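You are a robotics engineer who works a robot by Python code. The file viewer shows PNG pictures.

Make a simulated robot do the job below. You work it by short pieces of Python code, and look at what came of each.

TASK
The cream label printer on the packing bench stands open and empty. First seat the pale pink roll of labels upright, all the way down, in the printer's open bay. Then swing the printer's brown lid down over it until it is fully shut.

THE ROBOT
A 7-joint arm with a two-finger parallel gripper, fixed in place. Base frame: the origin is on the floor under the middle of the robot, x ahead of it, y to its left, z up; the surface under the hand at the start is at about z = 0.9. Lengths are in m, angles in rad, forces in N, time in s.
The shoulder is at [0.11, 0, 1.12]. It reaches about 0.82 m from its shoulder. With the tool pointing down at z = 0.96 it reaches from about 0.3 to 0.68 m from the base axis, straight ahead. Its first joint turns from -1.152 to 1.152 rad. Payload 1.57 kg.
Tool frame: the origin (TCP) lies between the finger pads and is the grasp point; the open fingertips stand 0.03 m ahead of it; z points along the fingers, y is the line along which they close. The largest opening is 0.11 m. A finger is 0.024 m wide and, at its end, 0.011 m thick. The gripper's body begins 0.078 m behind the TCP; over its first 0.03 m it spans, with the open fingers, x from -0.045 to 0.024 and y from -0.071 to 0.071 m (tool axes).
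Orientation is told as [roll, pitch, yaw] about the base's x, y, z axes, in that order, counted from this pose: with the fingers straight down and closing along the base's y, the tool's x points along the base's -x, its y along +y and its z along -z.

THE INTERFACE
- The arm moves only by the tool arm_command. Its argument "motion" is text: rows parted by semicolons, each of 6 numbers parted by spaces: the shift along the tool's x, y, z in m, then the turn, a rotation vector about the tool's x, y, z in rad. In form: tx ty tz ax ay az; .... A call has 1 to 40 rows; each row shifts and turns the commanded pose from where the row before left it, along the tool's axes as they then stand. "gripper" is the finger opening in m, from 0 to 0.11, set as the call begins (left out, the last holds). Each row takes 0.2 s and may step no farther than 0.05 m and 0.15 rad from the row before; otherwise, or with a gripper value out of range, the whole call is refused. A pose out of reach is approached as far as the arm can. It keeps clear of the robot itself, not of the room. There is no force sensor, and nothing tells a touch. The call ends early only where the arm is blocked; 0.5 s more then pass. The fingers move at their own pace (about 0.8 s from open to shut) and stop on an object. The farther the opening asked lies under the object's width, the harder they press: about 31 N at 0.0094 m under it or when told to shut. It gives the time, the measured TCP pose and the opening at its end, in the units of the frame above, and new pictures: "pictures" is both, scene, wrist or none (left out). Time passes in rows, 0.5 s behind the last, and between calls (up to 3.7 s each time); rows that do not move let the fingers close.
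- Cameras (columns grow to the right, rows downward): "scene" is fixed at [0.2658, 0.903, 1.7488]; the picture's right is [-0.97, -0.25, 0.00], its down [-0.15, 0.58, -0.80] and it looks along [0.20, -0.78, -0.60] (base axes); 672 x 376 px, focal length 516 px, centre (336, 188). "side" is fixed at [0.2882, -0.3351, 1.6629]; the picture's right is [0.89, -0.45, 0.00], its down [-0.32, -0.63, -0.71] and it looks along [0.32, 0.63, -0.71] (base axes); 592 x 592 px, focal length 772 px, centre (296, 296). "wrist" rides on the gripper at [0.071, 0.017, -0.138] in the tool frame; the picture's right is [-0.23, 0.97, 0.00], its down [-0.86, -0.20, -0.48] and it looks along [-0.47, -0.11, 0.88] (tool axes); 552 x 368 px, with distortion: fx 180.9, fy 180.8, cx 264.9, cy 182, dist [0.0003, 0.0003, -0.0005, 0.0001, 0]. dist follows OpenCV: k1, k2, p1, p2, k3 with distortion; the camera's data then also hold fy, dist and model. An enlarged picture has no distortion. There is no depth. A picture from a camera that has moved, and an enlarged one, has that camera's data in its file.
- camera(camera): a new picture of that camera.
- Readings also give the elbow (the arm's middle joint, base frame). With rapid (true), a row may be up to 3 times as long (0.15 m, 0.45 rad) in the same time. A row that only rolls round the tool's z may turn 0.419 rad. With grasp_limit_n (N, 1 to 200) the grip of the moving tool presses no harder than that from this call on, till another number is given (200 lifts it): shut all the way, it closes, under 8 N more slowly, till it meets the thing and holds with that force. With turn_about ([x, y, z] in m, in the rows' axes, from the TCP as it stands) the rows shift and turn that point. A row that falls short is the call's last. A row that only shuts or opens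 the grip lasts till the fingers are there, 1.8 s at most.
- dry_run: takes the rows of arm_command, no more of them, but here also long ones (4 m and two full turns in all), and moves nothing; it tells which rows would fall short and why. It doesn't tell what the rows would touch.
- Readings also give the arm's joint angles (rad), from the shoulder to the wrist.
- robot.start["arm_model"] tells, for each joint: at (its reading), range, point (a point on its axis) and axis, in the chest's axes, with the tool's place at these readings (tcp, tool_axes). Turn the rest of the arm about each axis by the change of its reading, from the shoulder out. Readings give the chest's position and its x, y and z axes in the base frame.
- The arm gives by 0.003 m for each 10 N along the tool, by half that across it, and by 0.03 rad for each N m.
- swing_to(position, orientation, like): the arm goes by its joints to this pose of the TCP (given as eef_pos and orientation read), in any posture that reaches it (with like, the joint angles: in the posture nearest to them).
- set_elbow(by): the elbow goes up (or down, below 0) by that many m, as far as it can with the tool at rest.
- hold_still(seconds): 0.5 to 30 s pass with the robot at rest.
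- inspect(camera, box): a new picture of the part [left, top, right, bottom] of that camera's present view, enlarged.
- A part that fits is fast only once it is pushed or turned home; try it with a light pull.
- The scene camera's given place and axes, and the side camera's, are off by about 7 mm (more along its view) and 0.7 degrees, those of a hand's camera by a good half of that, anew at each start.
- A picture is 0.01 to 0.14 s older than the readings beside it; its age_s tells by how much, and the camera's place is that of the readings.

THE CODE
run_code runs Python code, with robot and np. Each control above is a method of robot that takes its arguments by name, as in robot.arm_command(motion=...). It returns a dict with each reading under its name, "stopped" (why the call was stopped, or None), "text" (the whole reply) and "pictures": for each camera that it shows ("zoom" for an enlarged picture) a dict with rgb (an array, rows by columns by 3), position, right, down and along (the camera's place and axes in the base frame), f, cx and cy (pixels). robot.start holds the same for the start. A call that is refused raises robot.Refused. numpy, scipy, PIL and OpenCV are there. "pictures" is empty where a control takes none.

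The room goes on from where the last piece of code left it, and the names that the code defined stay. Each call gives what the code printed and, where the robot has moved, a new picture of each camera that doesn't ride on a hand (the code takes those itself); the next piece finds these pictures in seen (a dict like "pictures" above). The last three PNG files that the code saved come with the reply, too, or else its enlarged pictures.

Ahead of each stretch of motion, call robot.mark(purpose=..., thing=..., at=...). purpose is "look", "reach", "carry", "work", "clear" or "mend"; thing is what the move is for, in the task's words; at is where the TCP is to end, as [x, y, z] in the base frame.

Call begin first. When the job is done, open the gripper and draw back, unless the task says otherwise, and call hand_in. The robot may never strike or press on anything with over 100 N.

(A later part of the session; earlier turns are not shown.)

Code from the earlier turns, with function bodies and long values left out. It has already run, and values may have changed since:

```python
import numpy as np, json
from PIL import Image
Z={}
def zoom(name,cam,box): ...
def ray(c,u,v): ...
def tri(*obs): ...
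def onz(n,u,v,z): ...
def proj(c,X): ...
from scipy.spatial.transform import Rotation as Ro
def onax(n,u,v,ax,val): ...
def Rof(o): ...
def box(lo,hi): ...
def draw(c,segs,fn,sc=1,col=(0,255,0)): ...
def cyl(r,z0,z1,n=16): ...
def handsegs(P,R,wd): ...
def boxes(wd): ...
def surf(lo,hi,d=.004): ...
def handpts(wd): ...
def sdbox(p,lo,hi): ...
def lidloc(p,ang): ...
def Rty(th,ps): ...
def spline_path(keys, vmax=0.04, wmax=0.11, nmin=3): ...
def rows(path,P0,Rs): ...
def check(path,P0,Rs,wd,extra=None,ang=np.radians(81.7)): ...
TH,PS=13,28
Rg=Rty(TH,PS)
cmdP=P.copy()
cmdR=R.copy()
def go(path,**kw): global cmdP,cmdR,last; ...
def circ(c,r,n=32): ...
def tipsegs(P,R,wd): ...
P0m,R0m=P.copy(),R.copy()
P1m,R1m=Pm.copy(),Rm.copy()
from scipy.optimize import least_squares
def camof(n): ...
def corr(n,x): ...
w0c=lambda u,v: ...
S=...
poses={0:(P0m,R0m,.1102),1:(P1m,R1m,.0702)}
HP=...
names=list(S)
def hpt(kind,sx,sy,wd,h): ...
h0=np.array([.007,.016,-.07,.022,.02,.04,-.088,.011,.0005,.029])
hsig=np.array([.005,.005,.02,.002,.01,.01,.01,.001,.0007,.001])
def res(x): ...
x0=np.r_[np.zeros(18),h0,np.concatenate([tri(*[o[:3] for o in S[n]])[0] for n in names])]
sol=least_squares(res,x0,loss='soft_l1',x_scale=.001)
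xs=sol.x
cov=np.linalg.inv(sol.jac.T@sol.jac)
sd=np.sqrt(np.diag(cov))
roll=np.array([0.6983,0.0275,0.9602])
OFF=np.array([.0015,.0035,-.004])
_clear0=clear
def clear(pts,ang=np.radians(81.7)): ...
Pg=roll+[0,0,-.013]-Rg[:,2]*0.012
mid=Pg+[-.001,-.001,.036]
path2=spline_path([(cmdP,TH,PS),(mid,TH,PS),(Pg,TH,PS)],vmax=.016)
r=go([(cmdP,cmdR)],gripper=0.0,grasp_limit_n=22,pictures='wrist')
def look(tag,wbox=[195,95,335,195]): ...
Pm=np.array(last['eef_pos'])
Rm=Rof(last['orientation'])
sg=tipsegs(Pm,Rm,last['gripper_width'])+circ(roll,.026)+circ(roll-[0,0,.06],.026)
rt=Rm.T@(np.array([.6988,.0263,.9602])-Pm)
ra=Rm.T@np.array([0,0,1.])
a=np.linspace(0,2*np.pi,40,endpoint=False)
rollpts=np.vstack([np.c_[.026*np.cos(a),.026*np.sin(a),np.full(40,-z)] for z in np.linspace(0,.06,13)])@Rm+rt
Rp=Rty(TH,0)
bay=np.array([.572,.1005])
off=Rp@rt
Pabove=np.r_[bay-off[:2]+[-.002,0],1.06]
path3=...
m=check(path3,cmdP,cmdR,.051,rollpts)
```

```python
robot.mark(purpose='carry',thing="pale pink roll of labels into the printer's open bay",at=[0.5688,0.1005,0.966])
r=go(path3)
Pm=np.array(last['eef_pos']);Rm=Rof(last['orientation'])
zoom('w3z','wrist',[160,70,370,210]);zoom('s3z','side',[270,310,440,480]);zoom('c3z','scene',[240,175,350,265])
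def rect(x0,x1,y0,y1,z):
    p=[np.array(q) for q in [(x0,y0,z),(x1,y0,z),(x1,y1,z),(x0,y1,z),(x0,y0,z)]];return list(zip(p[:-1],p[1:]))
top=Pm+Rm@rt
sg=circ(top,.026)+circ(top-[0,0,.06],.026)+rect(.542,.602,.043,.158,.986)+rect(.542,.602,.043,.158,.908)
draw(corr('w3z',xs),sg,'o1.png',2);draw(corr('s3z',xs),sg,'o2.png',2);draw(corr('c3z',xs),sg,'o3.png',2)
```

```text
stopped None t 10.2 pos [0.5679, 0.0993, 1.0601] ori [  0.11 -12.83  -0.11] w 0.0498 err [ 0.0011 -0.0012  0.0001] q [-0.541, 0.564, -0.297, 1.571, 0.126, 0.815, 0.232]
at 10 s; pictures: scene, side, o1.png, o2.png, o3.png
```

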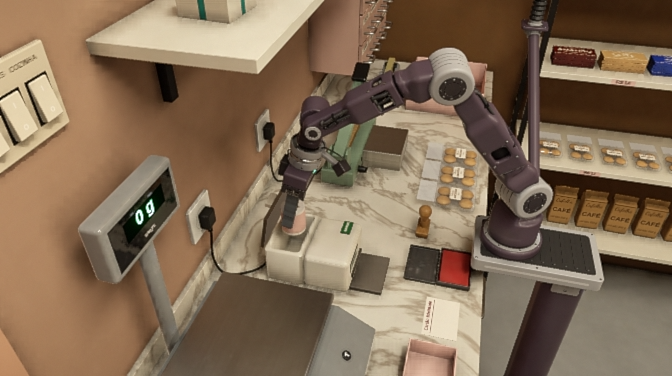

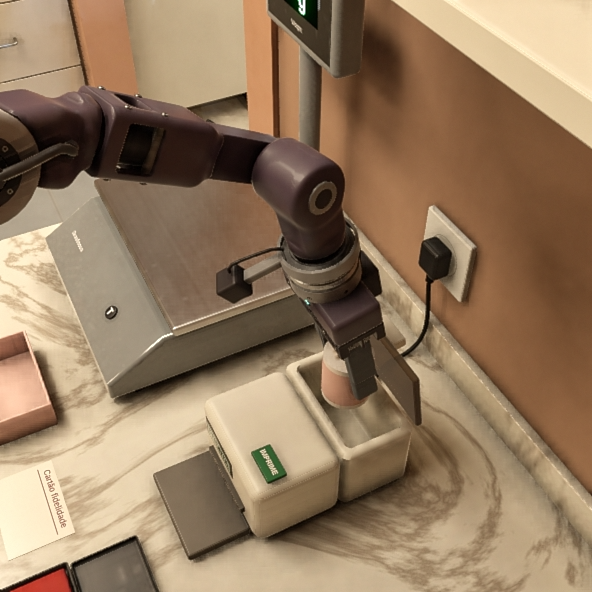

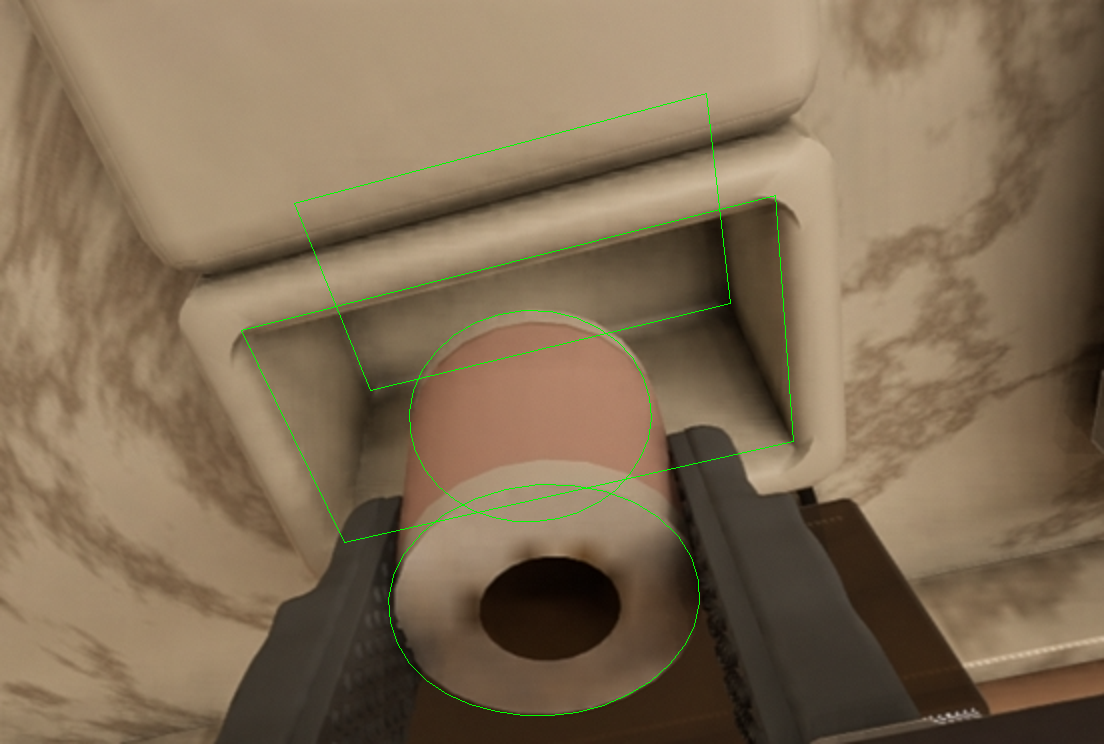

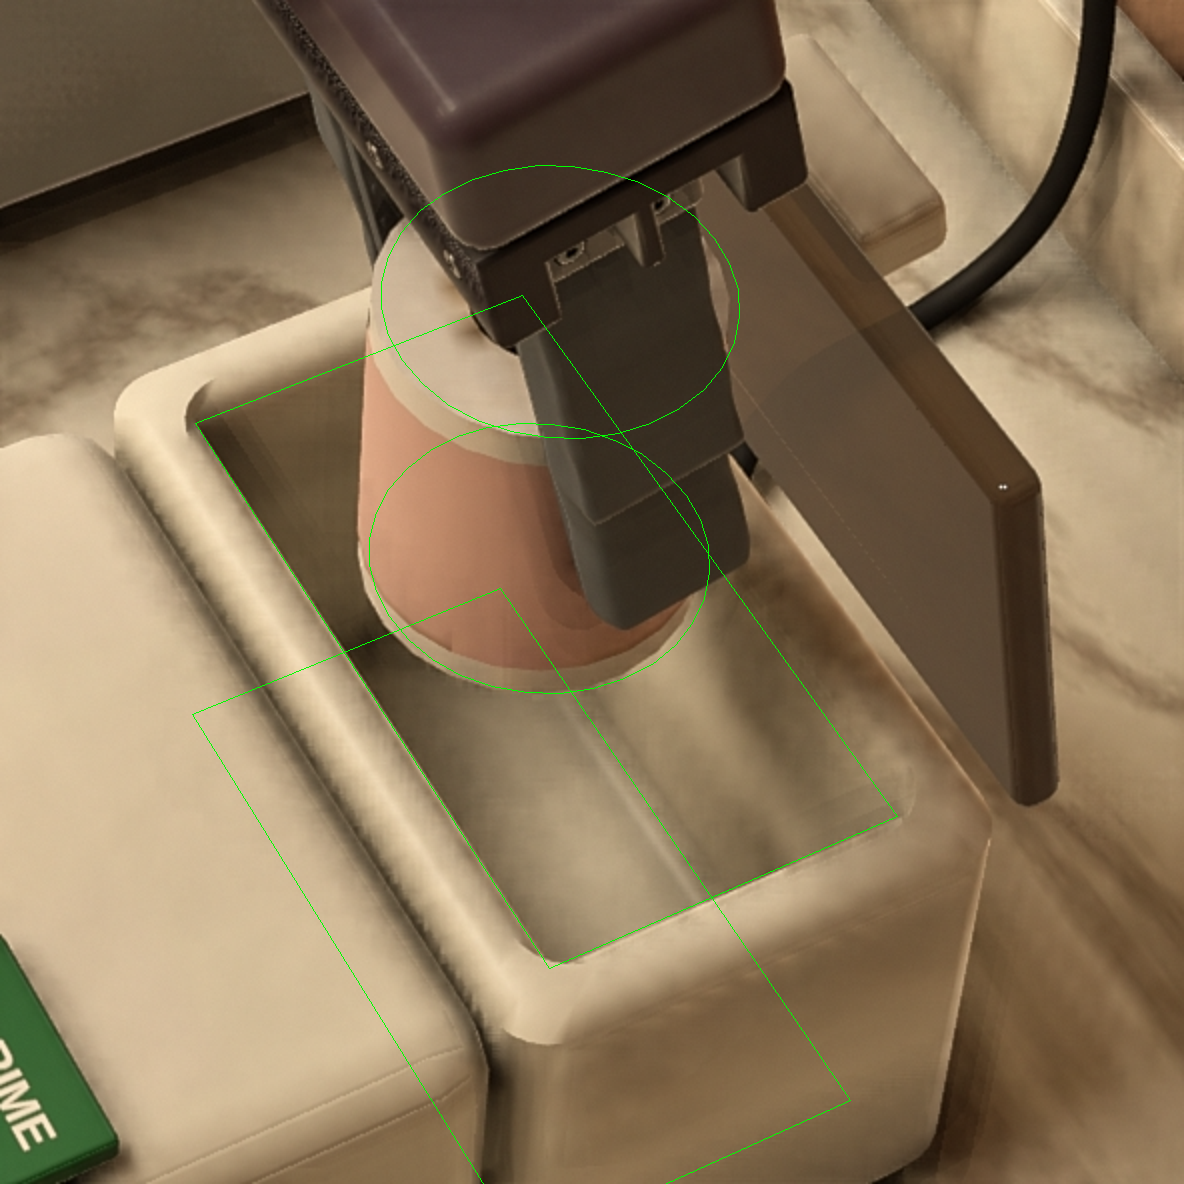

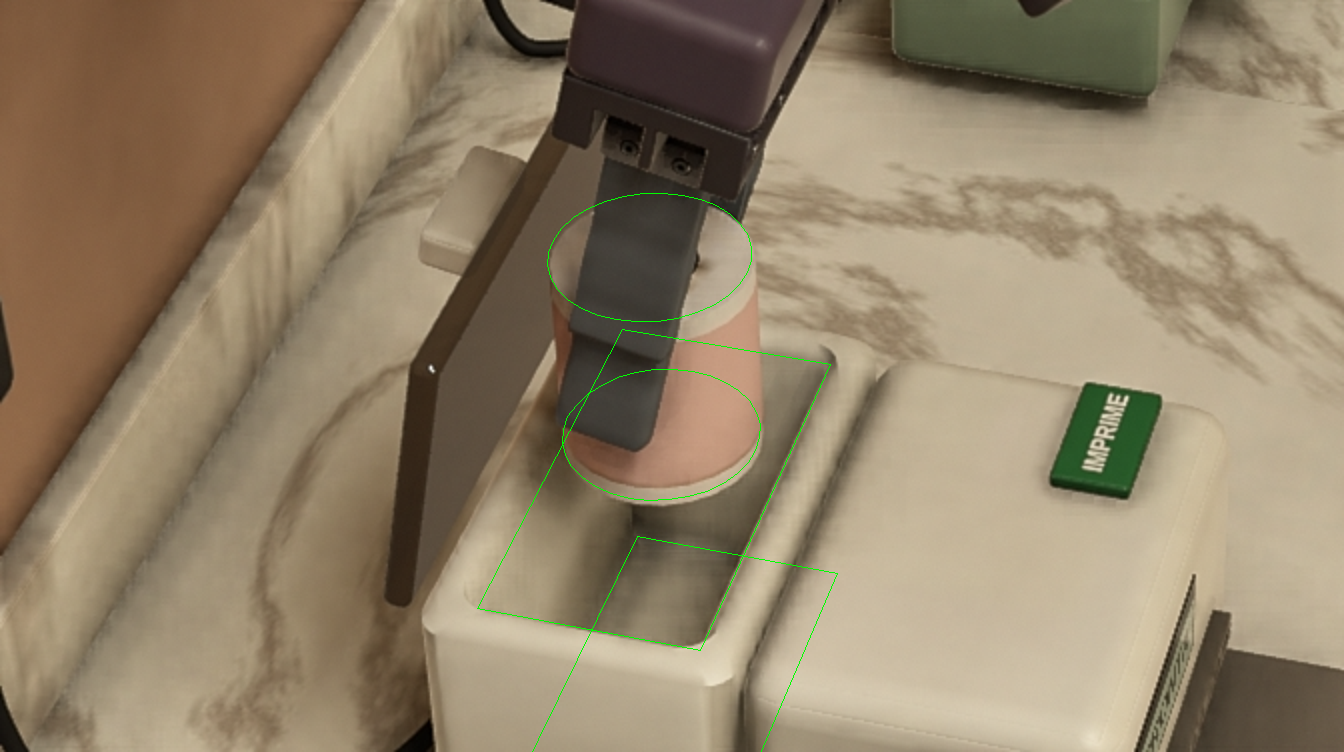

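```python
Pseat=np.array([.569,.1012,.9655])
path4=spline_path([(cmdP,TH,0),([.5688,.1012,1.04],TH,0),([.569,.1012,1.0],TH,0),(Pseat,TH,0)],vmax=.017)
m=check(path4,cmdP,cmdR,.051,rollpts);print(len(path4),m,[round(p[2],4) for p,_ in path4])
robot.mark(purpose='carry',thing="pale pink roll of labels into the printer's open bay",at=Pseat.tolist())
r=go(path4)
Pm=np.array(last['eef_pos']);Rm=Rof(last['orientation'])
zoom('w4z','wrist',[160,100,370,240]);zoom('s4z','side',[270,310,440,480]);zoom('c4z','scene',[240,175,350,265])
top=Pm+Rm@rt
sg=circ(top,.026)+circ(top-[0,0,.06],.026)+rect(.542,.602,.043,.158,.986)+rect(.542,.602,.043,.158,.91)
draw(corr('w4z',xs),sg,'o1.png',2);draw(corr('s4z',xs),sg,'o2.png',2);draw(corr('c4z',xs),sg,'o3.png',2)
```

```text
8 {'lid': (0.0068, [0.567, 0.101, 1.059]), 'splash': (0.1417, [0.569, 0.101, 0.967]), 'wall': (0.1538, [0.569, 0.101, 1.01]), 'plug': (0.1145, [0.569, 0.101, 0.992]), 'bay': (0.0028, [0.568, 0.101, 1.047]), 'shelf': (0.121, [0.567, 0.101, 1.059])} [np.float64(1.054), np.float64(1.0394), np.float64(1.0247), np.float64(1.01), np.float64(0.9953), np.float64(0.9807), np.float64(0.97), np.float64(0.9655)]
stopped None t 12.1 pos [0.5693, 0.1006, 0.9646] ori [  0.   -12.95  -0.11] w 0.0498 err [ 0.0003 -0.0006 -0.0009] q [-0.515, 0.726, -0.255, 1.691, 0.185, 0.534, 0.194]
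at 12 s; pictures: scene, side, o1.png, o2.png, o3.png
```

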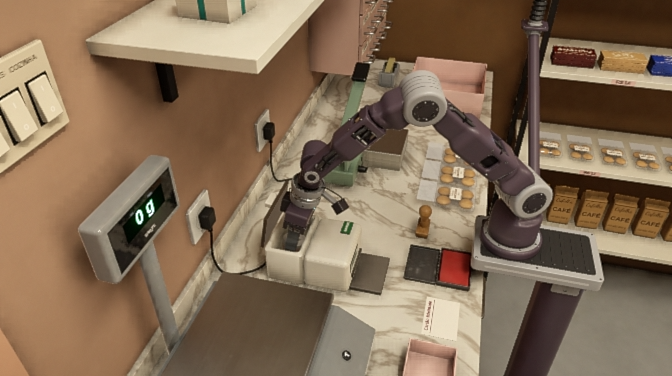

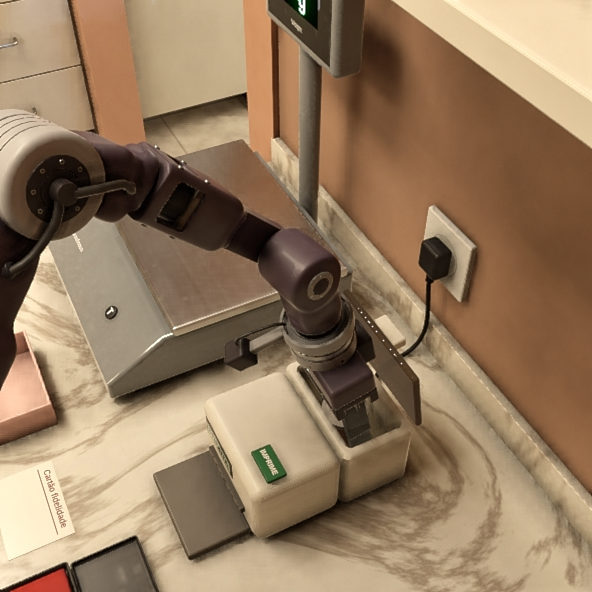

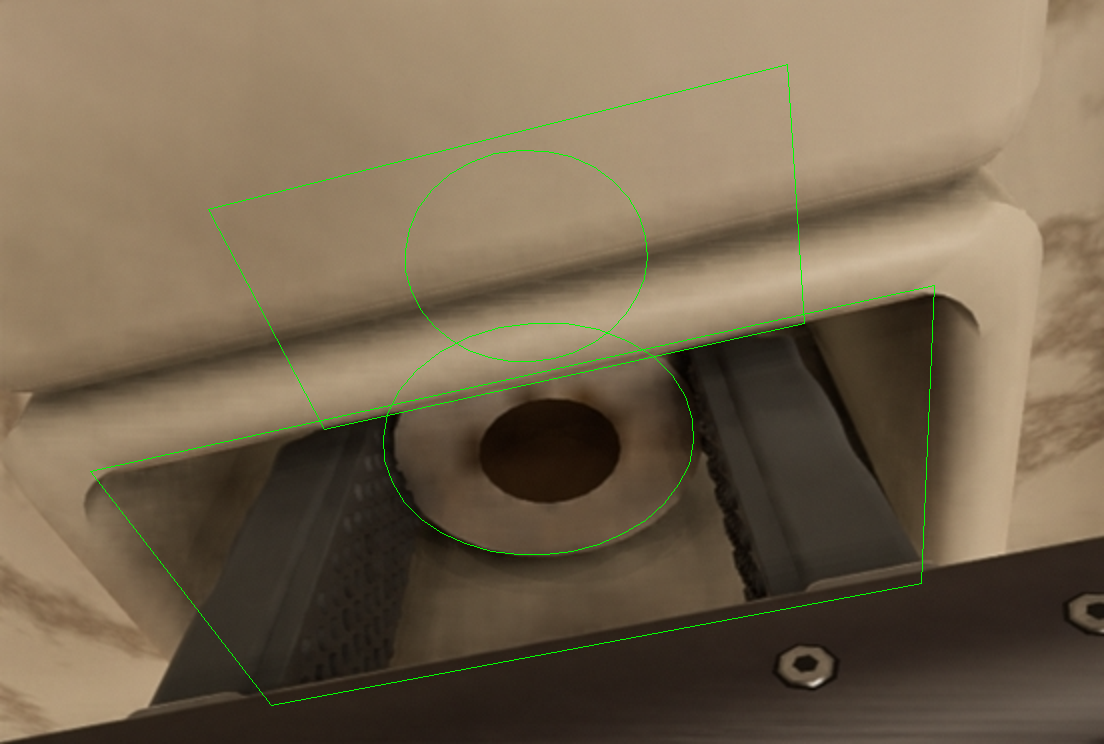

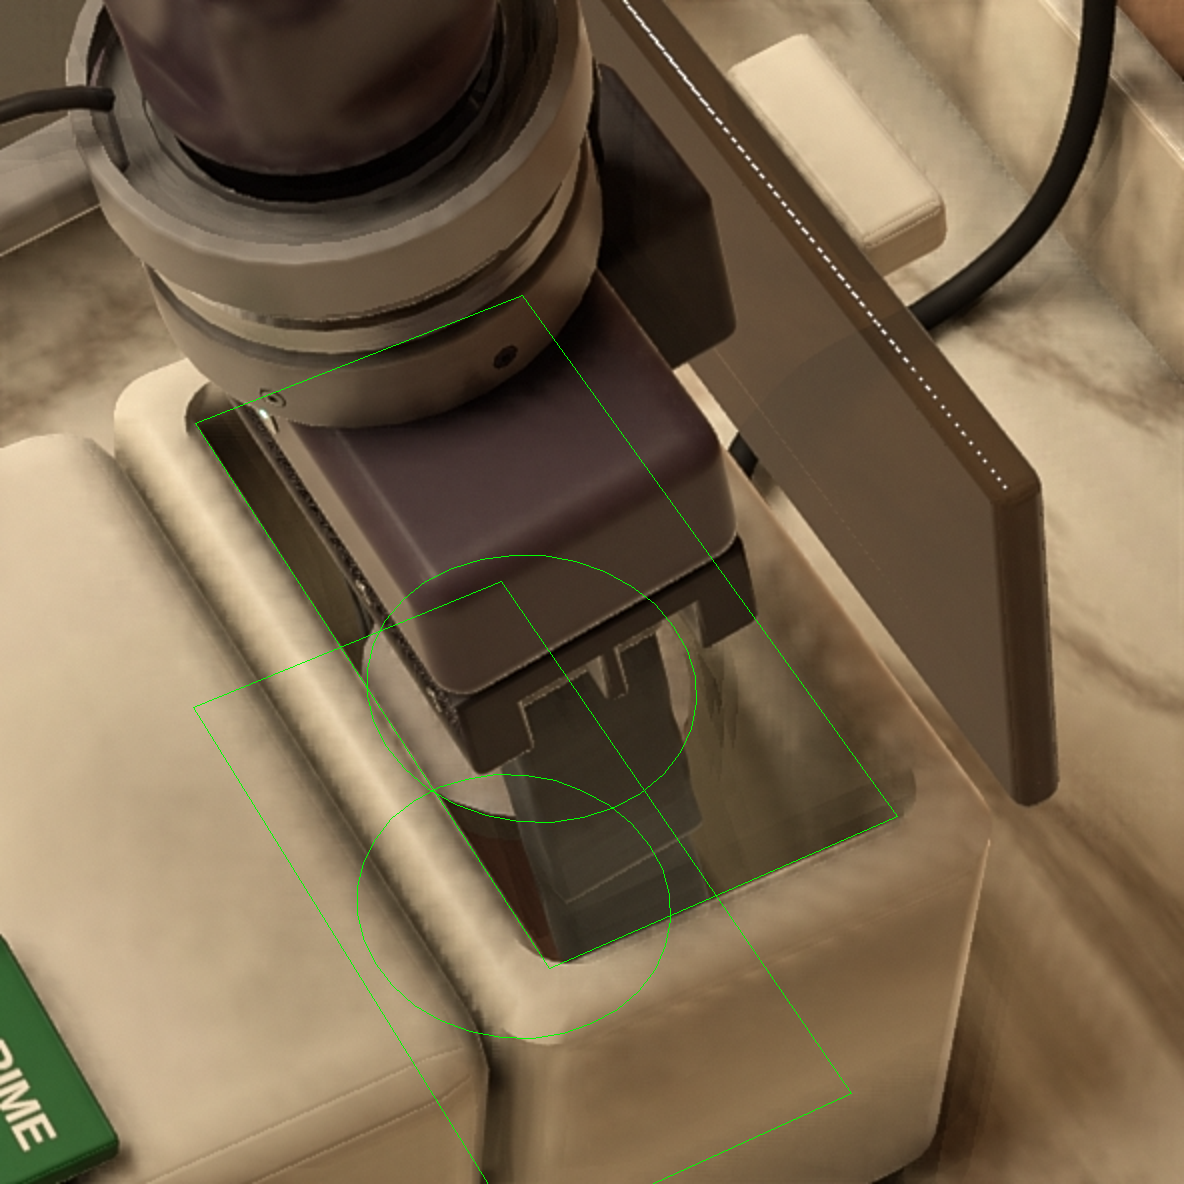

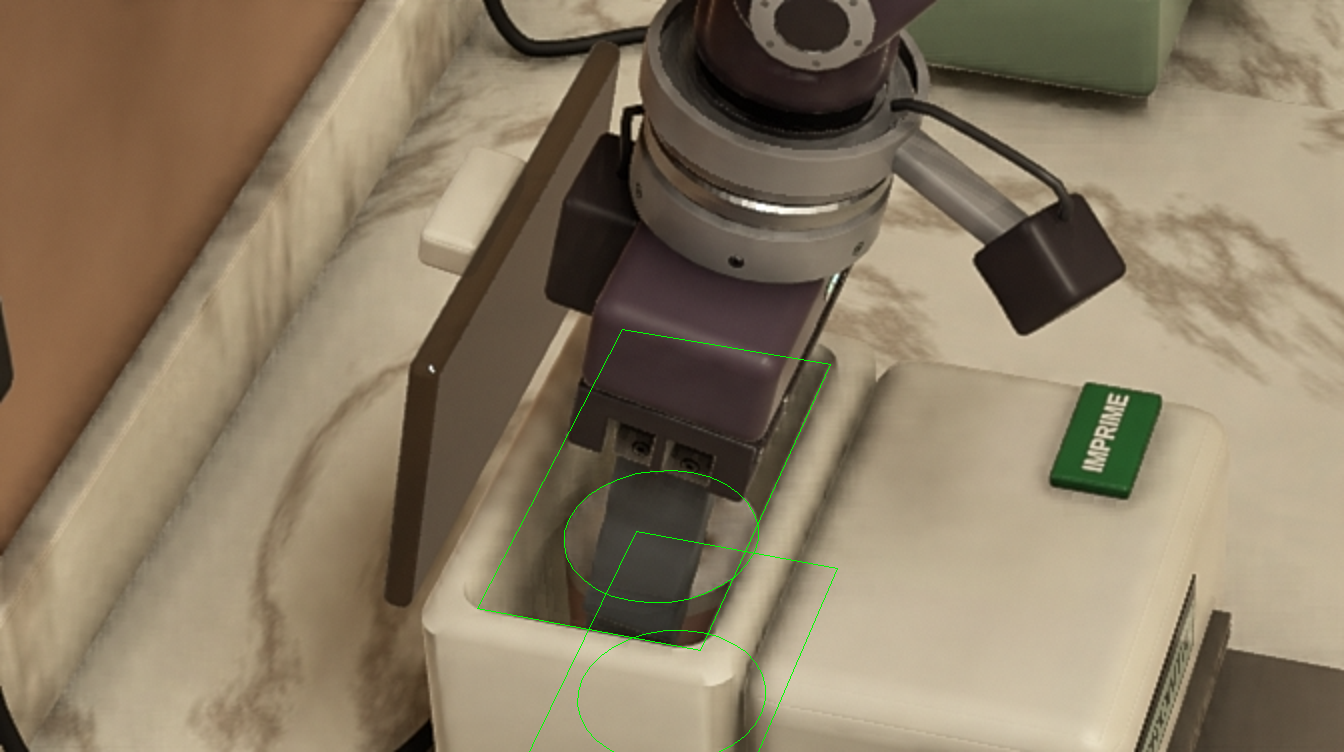

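```python
Pseat=np.array([.569,.1012,.9615])
robot.mark(purpose='carry',thing="pale pink roll of labels into the printer's open bay",at=Pseat.tolist())
r=go([(Pseat,Rp)])
zoom('w5z','wrist',[160,100,370,240])
robot.mark(purpose='clear',thing='pale pink roll of labels',at=Pseat.tolist())
r=go([(Pseat,Rp)],gripper=0.066)
zoom('w6z','wrist',[160,100,370,240])
for n in ('w5z','w6z'):
    im=Image.fromarray(Z[n]['rgb']);im.resize((im.width*2,im.height*2),Image.BICUBIC).save(n+'.png')
```

```text
stopped None t 12.4 pos [0.5693, 0.1006, 0.9645] ori [  0.   -12.95  -0.11] w 0.0498 err [ 0.0003 -0.0006  0.003 ] q [-0.517, 0.726, -0.257, 1.693, 0.185, 0.532, 0.195]
stopped None t 13.2 pos [0.5702, 0.1012, 0.96] ori [  0.   -12.95  -0.06] w 0.0663 err [ 0.0012  0.     -0.0015] q [-0.515, 0.737, -0.253, 1.696, 0.187, 0.518, 0.192]
at 13 s; pictures: scene, side, w5z.png, w6z.png
```

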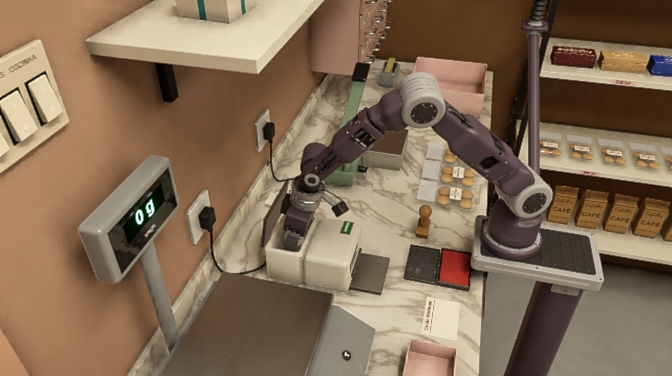

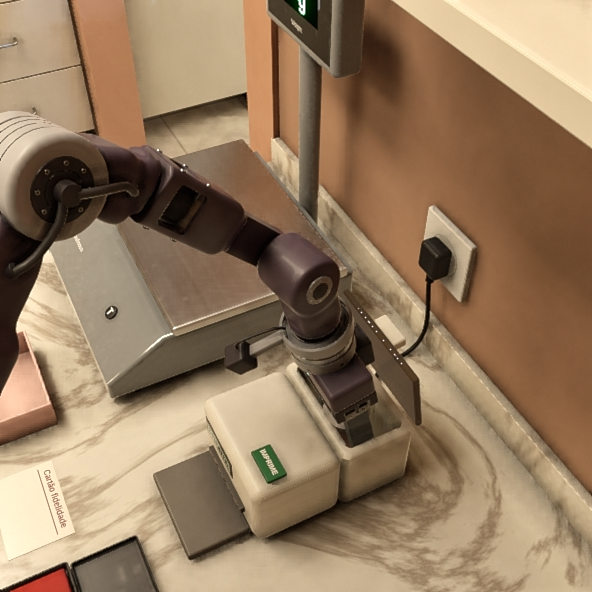

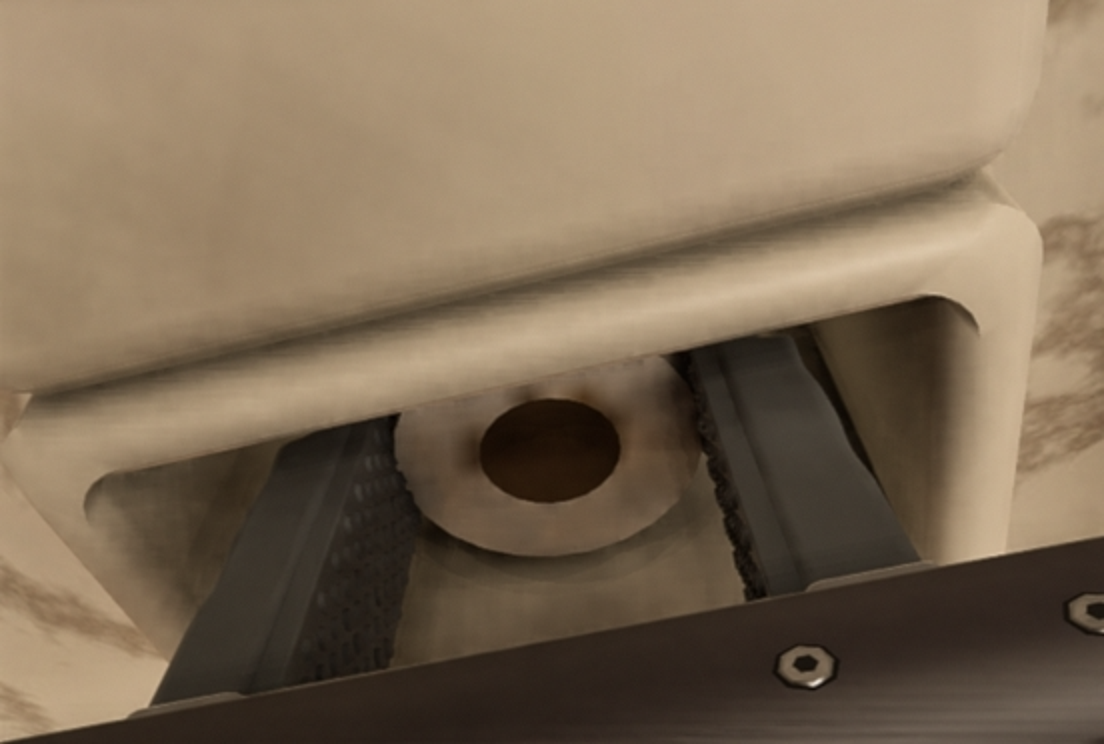

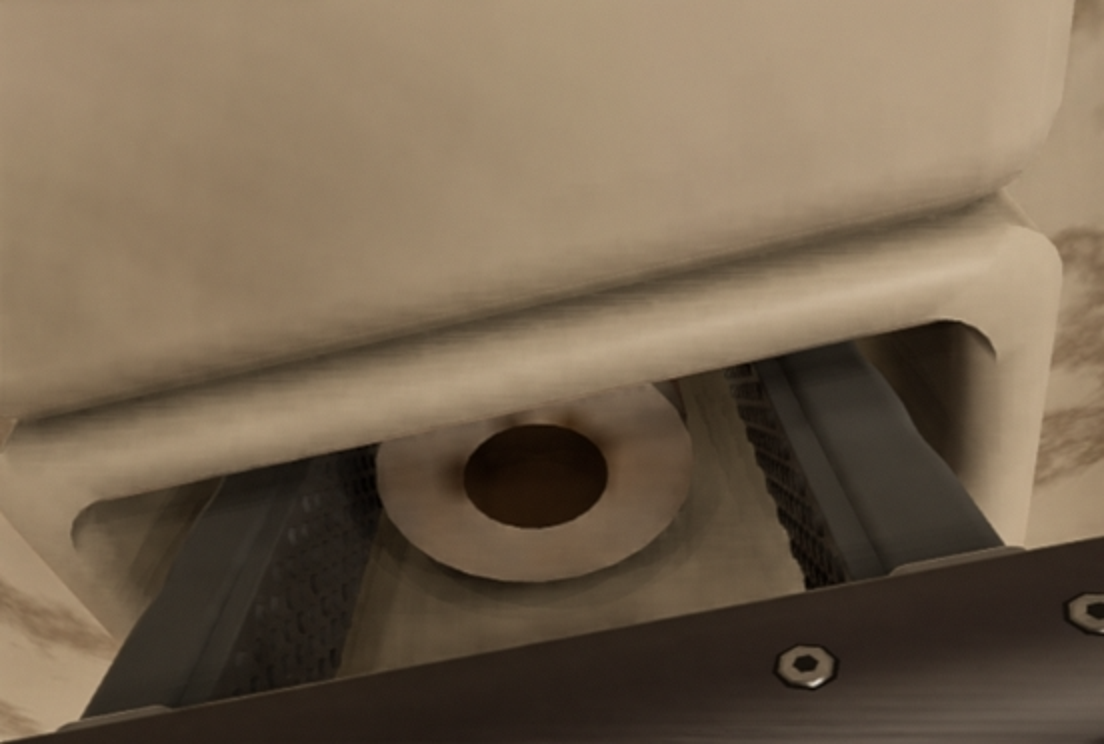

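```python
HG=np.array([.613,.1005,.9915]);cor=Rp@np.array([.0115,0,.029]);print(cor)
def tcp_at(phi,r=.063,n=.008):
    f=np.radians(phi);return HG+r*np.array([-np.cos(f),0,np.sin(f)])+n*np.array([np.sin(f),0,np.cos(f)])-cor
Pb=tcp_at(82)+[.011,0,.002]
path5=spline_path([(cmdP,TH,0),([.569,.1008,1.02],TH,0),([.570,.1005,1.09],TH,0),([.588,.1005,1.125],TH,0),([.622,.1005,1.125],TH,0),([.632,.1005,1.105],TH,0),(Pb,TH,0)],vmax=.028)
m=check(path5,cmdP,cmdR,.066);print(len(path5),Pb,m)
for p,rr in path5: print(p,clear(handpts(.066)@rr.T+p))
arc=[(tcp_at(f),Rp) for f in (82,73,63,53,43,33,24,16,9,4,0)]
print([a[0] for a in arc])
print(robot.dry_run(motion=rows(path5+arc,cmdP,cmdR))['text'])
```

```text
[-0.0047  0.     -0.0308]
12 [0.6278 0.1005 1.0878] {'lid': (0.0084, [0.569, 0.101, 0.979]), 'splash': (0.147, [0.628, 0.1, 1.088]), 'wall': (0.0965, [0.632, 0.1, 1.106]), 'plug': (0.053, [0.632, 0.1, 1.106]), 'bay': (0.0062, [0.569, 0.101, 0.963]), 'shelf': (0.054, [0.598, 0.1, 1.125])}
[0.569  0.1011 0.9694] {'lid': 0.0094, 'splash': 0.1525, 'wall': 0.1594, 'plug': 0.1145, 'bay': 0.0075}
[0.569  0.101  0.9879] {'lid': 0.0132, 'splash': 0.153, 'wall': 0.1594, 'plug': 0.1145, 'bay': 0.0085}
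[0.569  0.1008 1.0135] {'lid': 0.0262, 'splash': 0.1574, 'wall': 0.1594, 'plug': 0.1174, 'bay': 0.0137}
[0.5691 0.1007 1.0391] {'lid': 0.0224, 'splash': 0.1655, 'wall': 0.1593, 'plug': 0.1172, 'bay': 0.022}
[0.5694 0.1006 1.0647] {'lid': 0.0184, 'splash': 0.1768, 'wall': 0.159, 'plug': 0.1145, 'bay': 0.045}
[0.57   0.1005 1.0903] {'lid': 0.014, 'splash': 0.1906, 'wall': 0.1584, 'plug': 0.1139, 'bay': 0.0698}
[0.5773 0.1005 1.1146] {'lid': 0.0136, 'splash': 0.201, 'wall': 0.1511, 'plug': 0.1067, 'bay': 0.0937}
[0.5981 0.1005 1.125 ] {'lid': 0.0188, 'splash': 0.1946, 'wall': 0.1303, 'plug': 0.087, 'bay': 0.1035}
[0.6236 0.1005 1.1245] {'lid': 0.0187, 'splash': 0.1791, 'wall': 0.1048, 'plug': 0.0623, 'bay': 0.1027}
[0.6319 0.1005 1.1065] {'lid': 0.0131, 'splash': 0.1595, 'wall': 0.0965, 'plug': 0.053, 'bay': 0.0856}
[0.6302 0.1005 1.0935] {'lid': 0.0126, 'splash': 0.1499, 'wall': 0.0982, 'plug': 0.0546, 'bay': 0.0725}
[0.6278 0.1005 1.0878] {'lid': 0.0091, 'splash': 0.147, 'wall': 0.1006, 'plug': 0.057, 'bay': 0.0666}
[array([0.6168, 0.1005, 1.0858]), array([0.6069, 0.1005, 1.0849]), array([0.5962, 0.1005, 1.0821]), array([0.5862, 0.1005, 1.0775]), array([0.5771, 0.1005, 1.0712]), array([0.5692, 0.1005, 1.0634]), array([0.5634, 0.1005, 1.0553]), array([0.5593, 0.1005, 1.0474]), array([0.5567, 0.1005, 1.0401]), array([0.5554, 0.1005, 1.0347]), array([0.5547, 0.1005, 1.0303])]
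every row is in reach
at 13 s; pictures: scene, side
```

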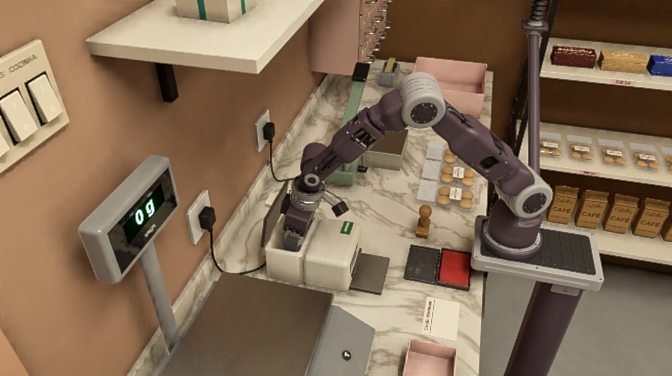

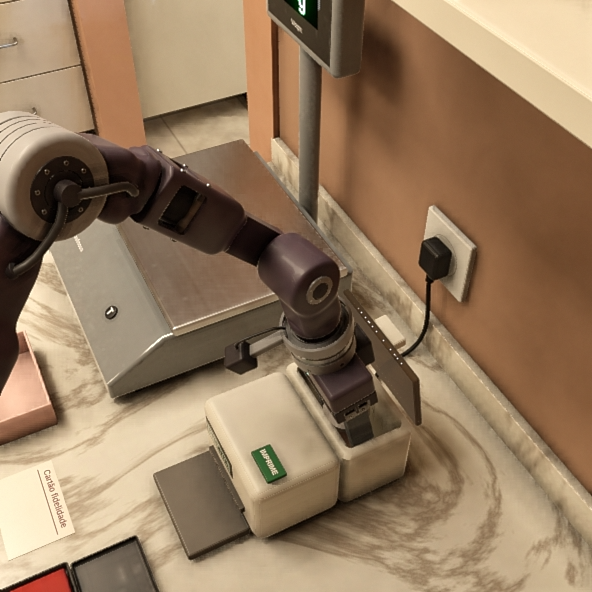

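```python
path5=spline_path([(cmdP,TH,0),([.569,.1008,1.02],TH,0),([.569,.1005,1.095],TH,0),([.587,.1005,1.129],TH,0),([.621,.1005,1.129],TH,0),([.633,.1005,1.108],TH,0),(Pb+[.001,0,0],TH,0)],vmax=.026)
m=check(path5,cmdP,cmdR,.066);print(len(path5),m)
robot.mark(purpose='reach',thing="the printer's brown lid",at=(Pb+[.001,0,0]).round(4).tolist())
r=go(path5)
Pm=np.array(last['eef_pos']);Rm=Rof(last['orientation'])
zoom('w7z','wrist',[150,60,390,220]);zoom('s7z','side',[270,300,450,480]);zoom('c7z','scene',[230,170,350,270])
top=np.array([.572,.1005,.967])
sg=circ(top,.026)
draw(corr('w7z',xs),sg,'o1.png',2);draw(corr('s7z',xs),sg,'o2.png',2);draw(corr('c7z',xs),sg,'o3.png',2)
```

```text
13 {'lid': (0.0084, [0.569, 0.101, 0.977]), 'splash': (0.1464, [0.629, 0.1, 1.088]), 'wall': (0.0955, [0.633, 0.1, 1.105]), 'plug': (0.052, [0.633, 0.1, 1.105]), 'bay': (0.0062, [0.569, 0.101, 0.963]), 'shelf': (0.05, [0.601, 0.1, 1.129])}
stopped None t 16.2 pos [0.629, 0.1006, 1.0872] ori [  0.06 -13.01  -0.17] w 0.0663 err [ 0.0002  0.0001 -0.0006] q [-0.421, 0.709, -0.225, 1.159, 0.099, 1.068, 0.229]
at 16 s; pictures: scene, side, o1.png, o2.png, o3.png
```

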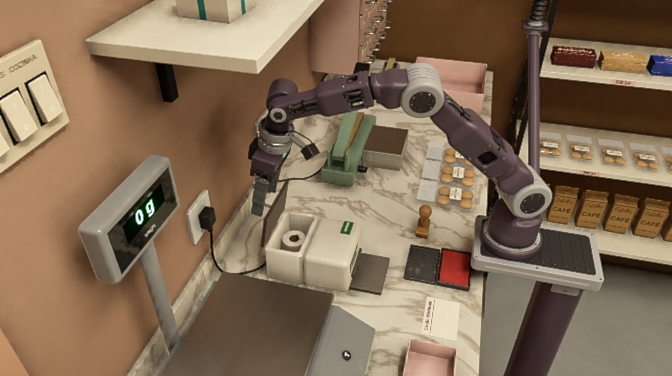

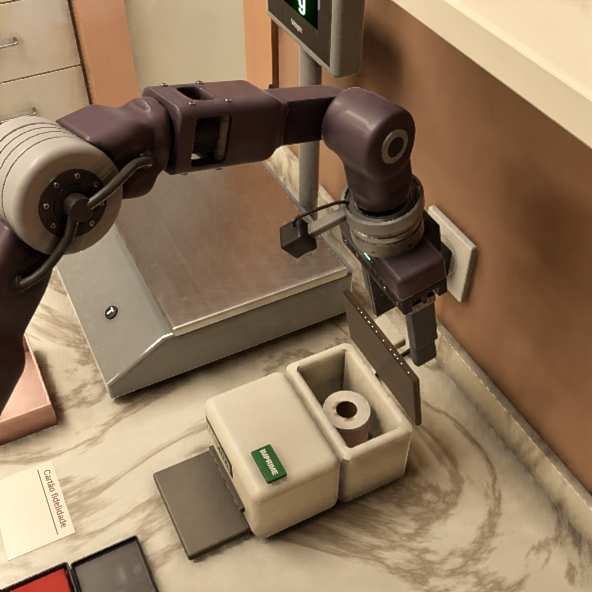

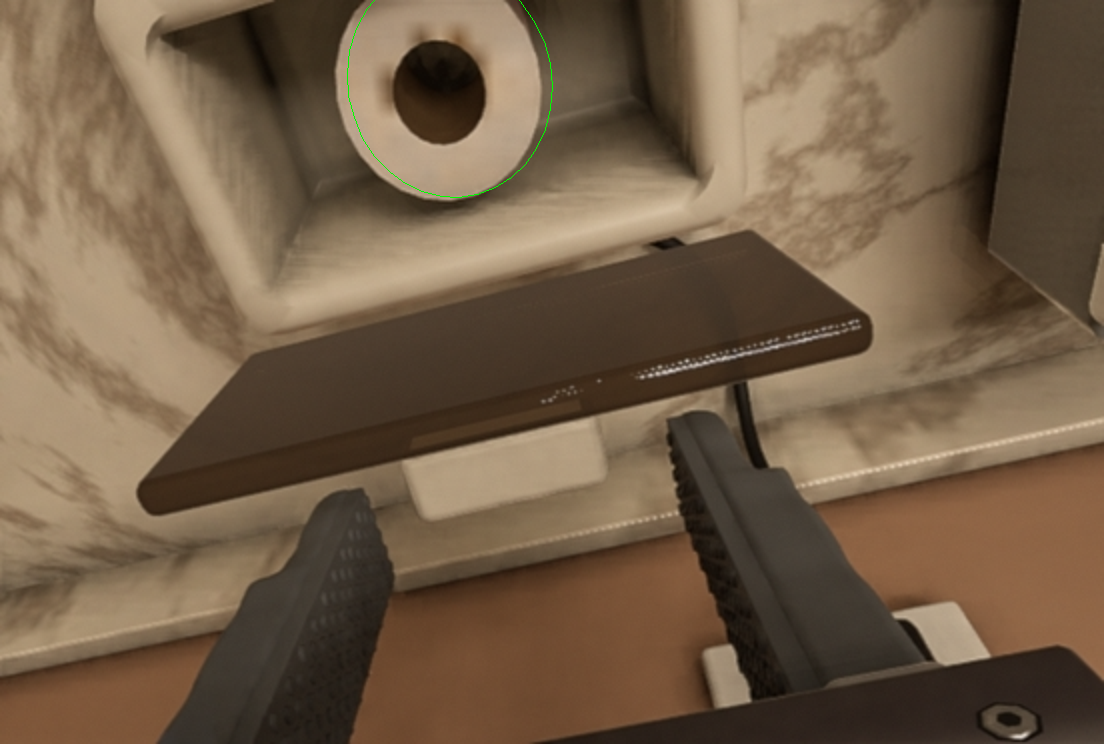

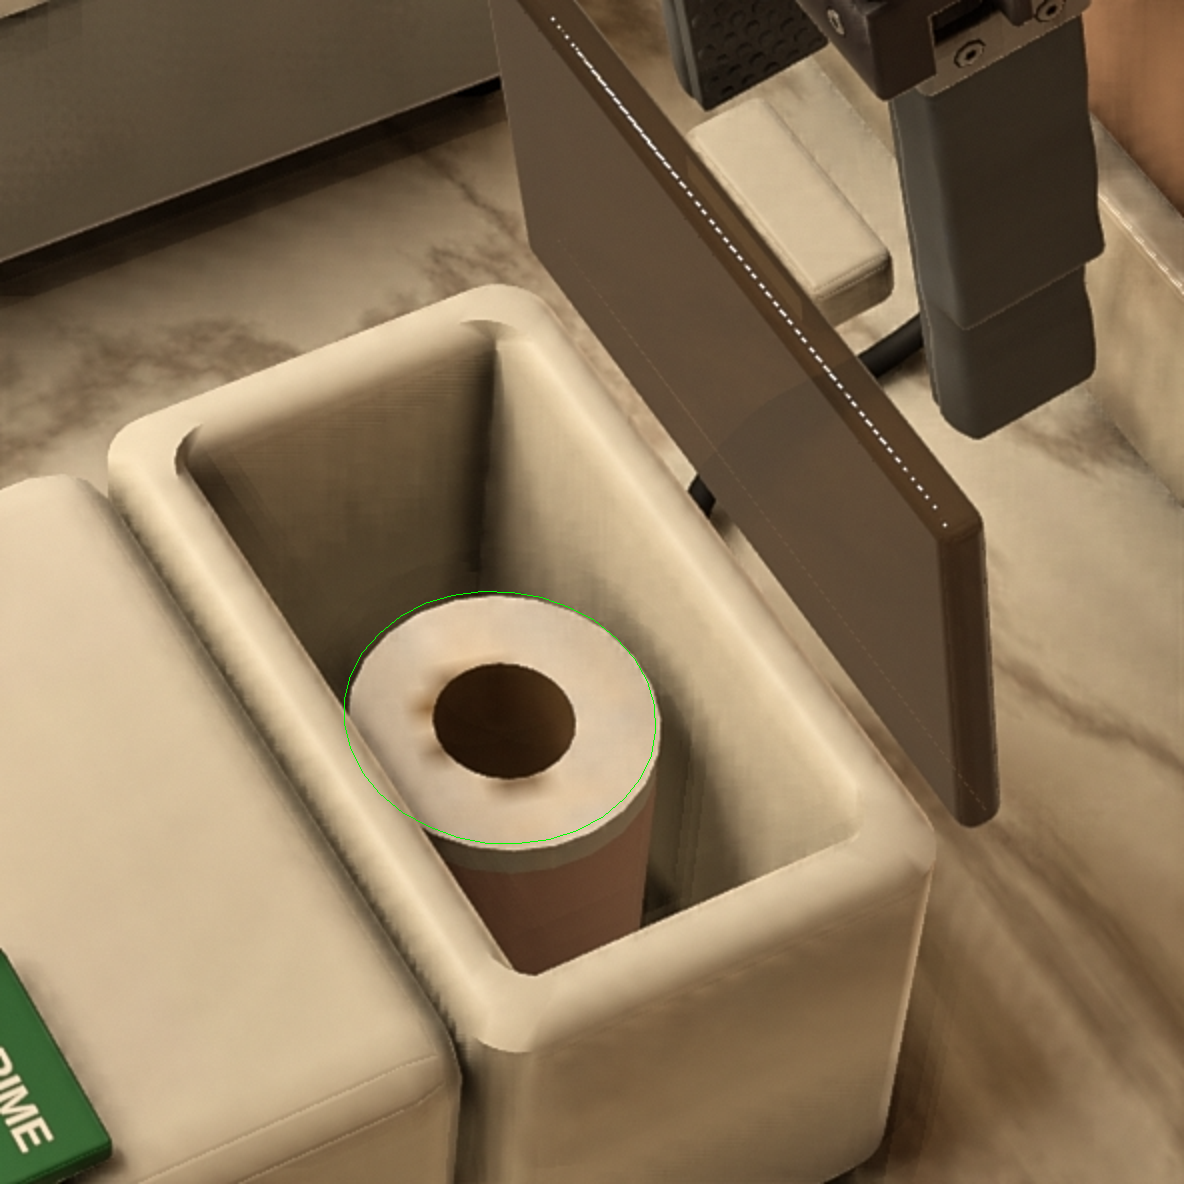

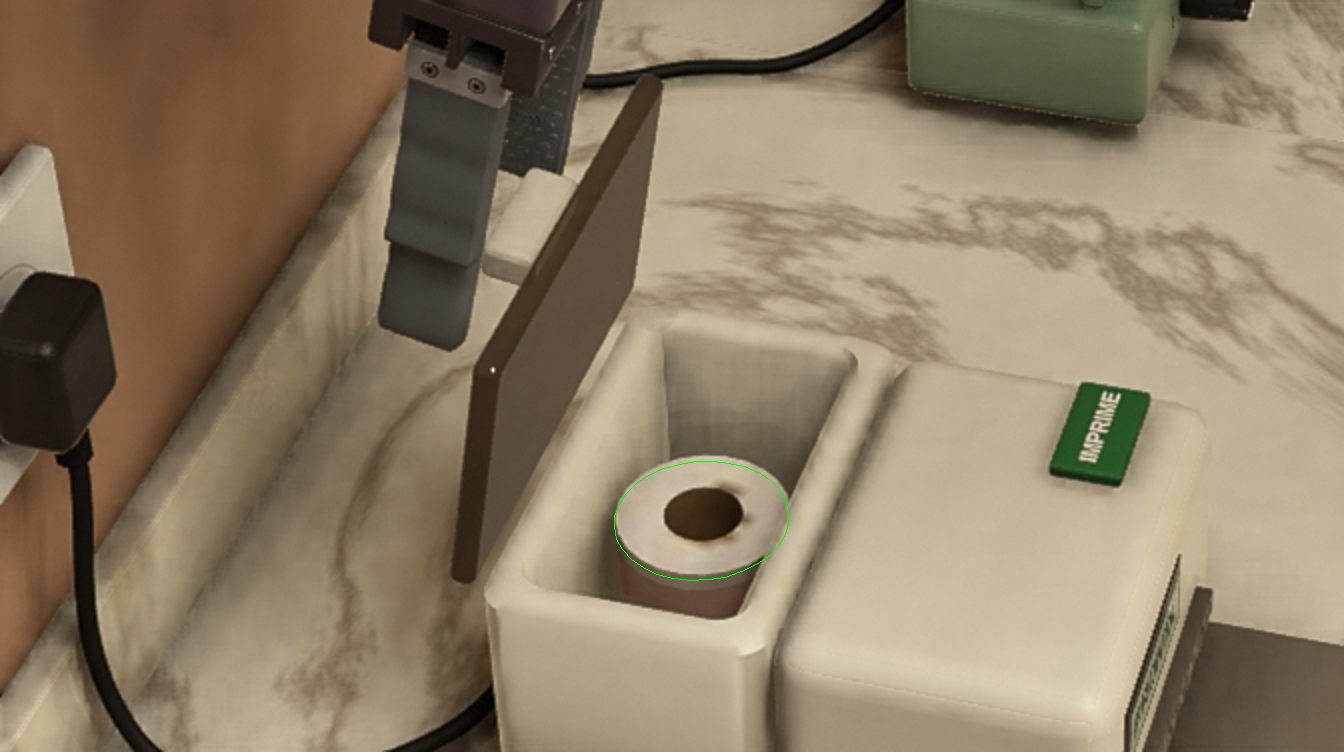

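```python
arc=[(tcp_at(83)+[.003,0,0],Rp)]+[(tcp_at(f),Rp) for f in (77,68,59,50,41,32,24,16,9,4,1,-1)]
robot.mark(purpose='work',thing="the printer's brown lid",at=arc[-1][0].round(4).tolist())
r=go(arc)
Pm=np.array(last['eef_pos']);Rm=Rof(last['orientation'])
zoom('w8z','wrist',[150,90,390,250]);zoom('s8z','side',[270,320,450,500]);zoom('c8z','scene',[240,190,350,280])
for n in ('w8z','s8z','c8z'):
    im=Image.fromarray(Z[n]['rgb']);im.resize((im.width*2,im.height*2),Image.BICUBIC).save(n+'.png')
```

```text
stopped None t 19.0 pos [0.5553, 0.1004, 1.0316] ori [  0.06 -13.01  -0.17] w 0.0663 err [ 0.0007 -0.0001  0.0024] q [-0.553, 0.571, -0.286, 1.689, 0.126, 0.688, 0.241]
at 19 s; pictures: scene, side, w8z.png, s8z.png, c8z.png
```

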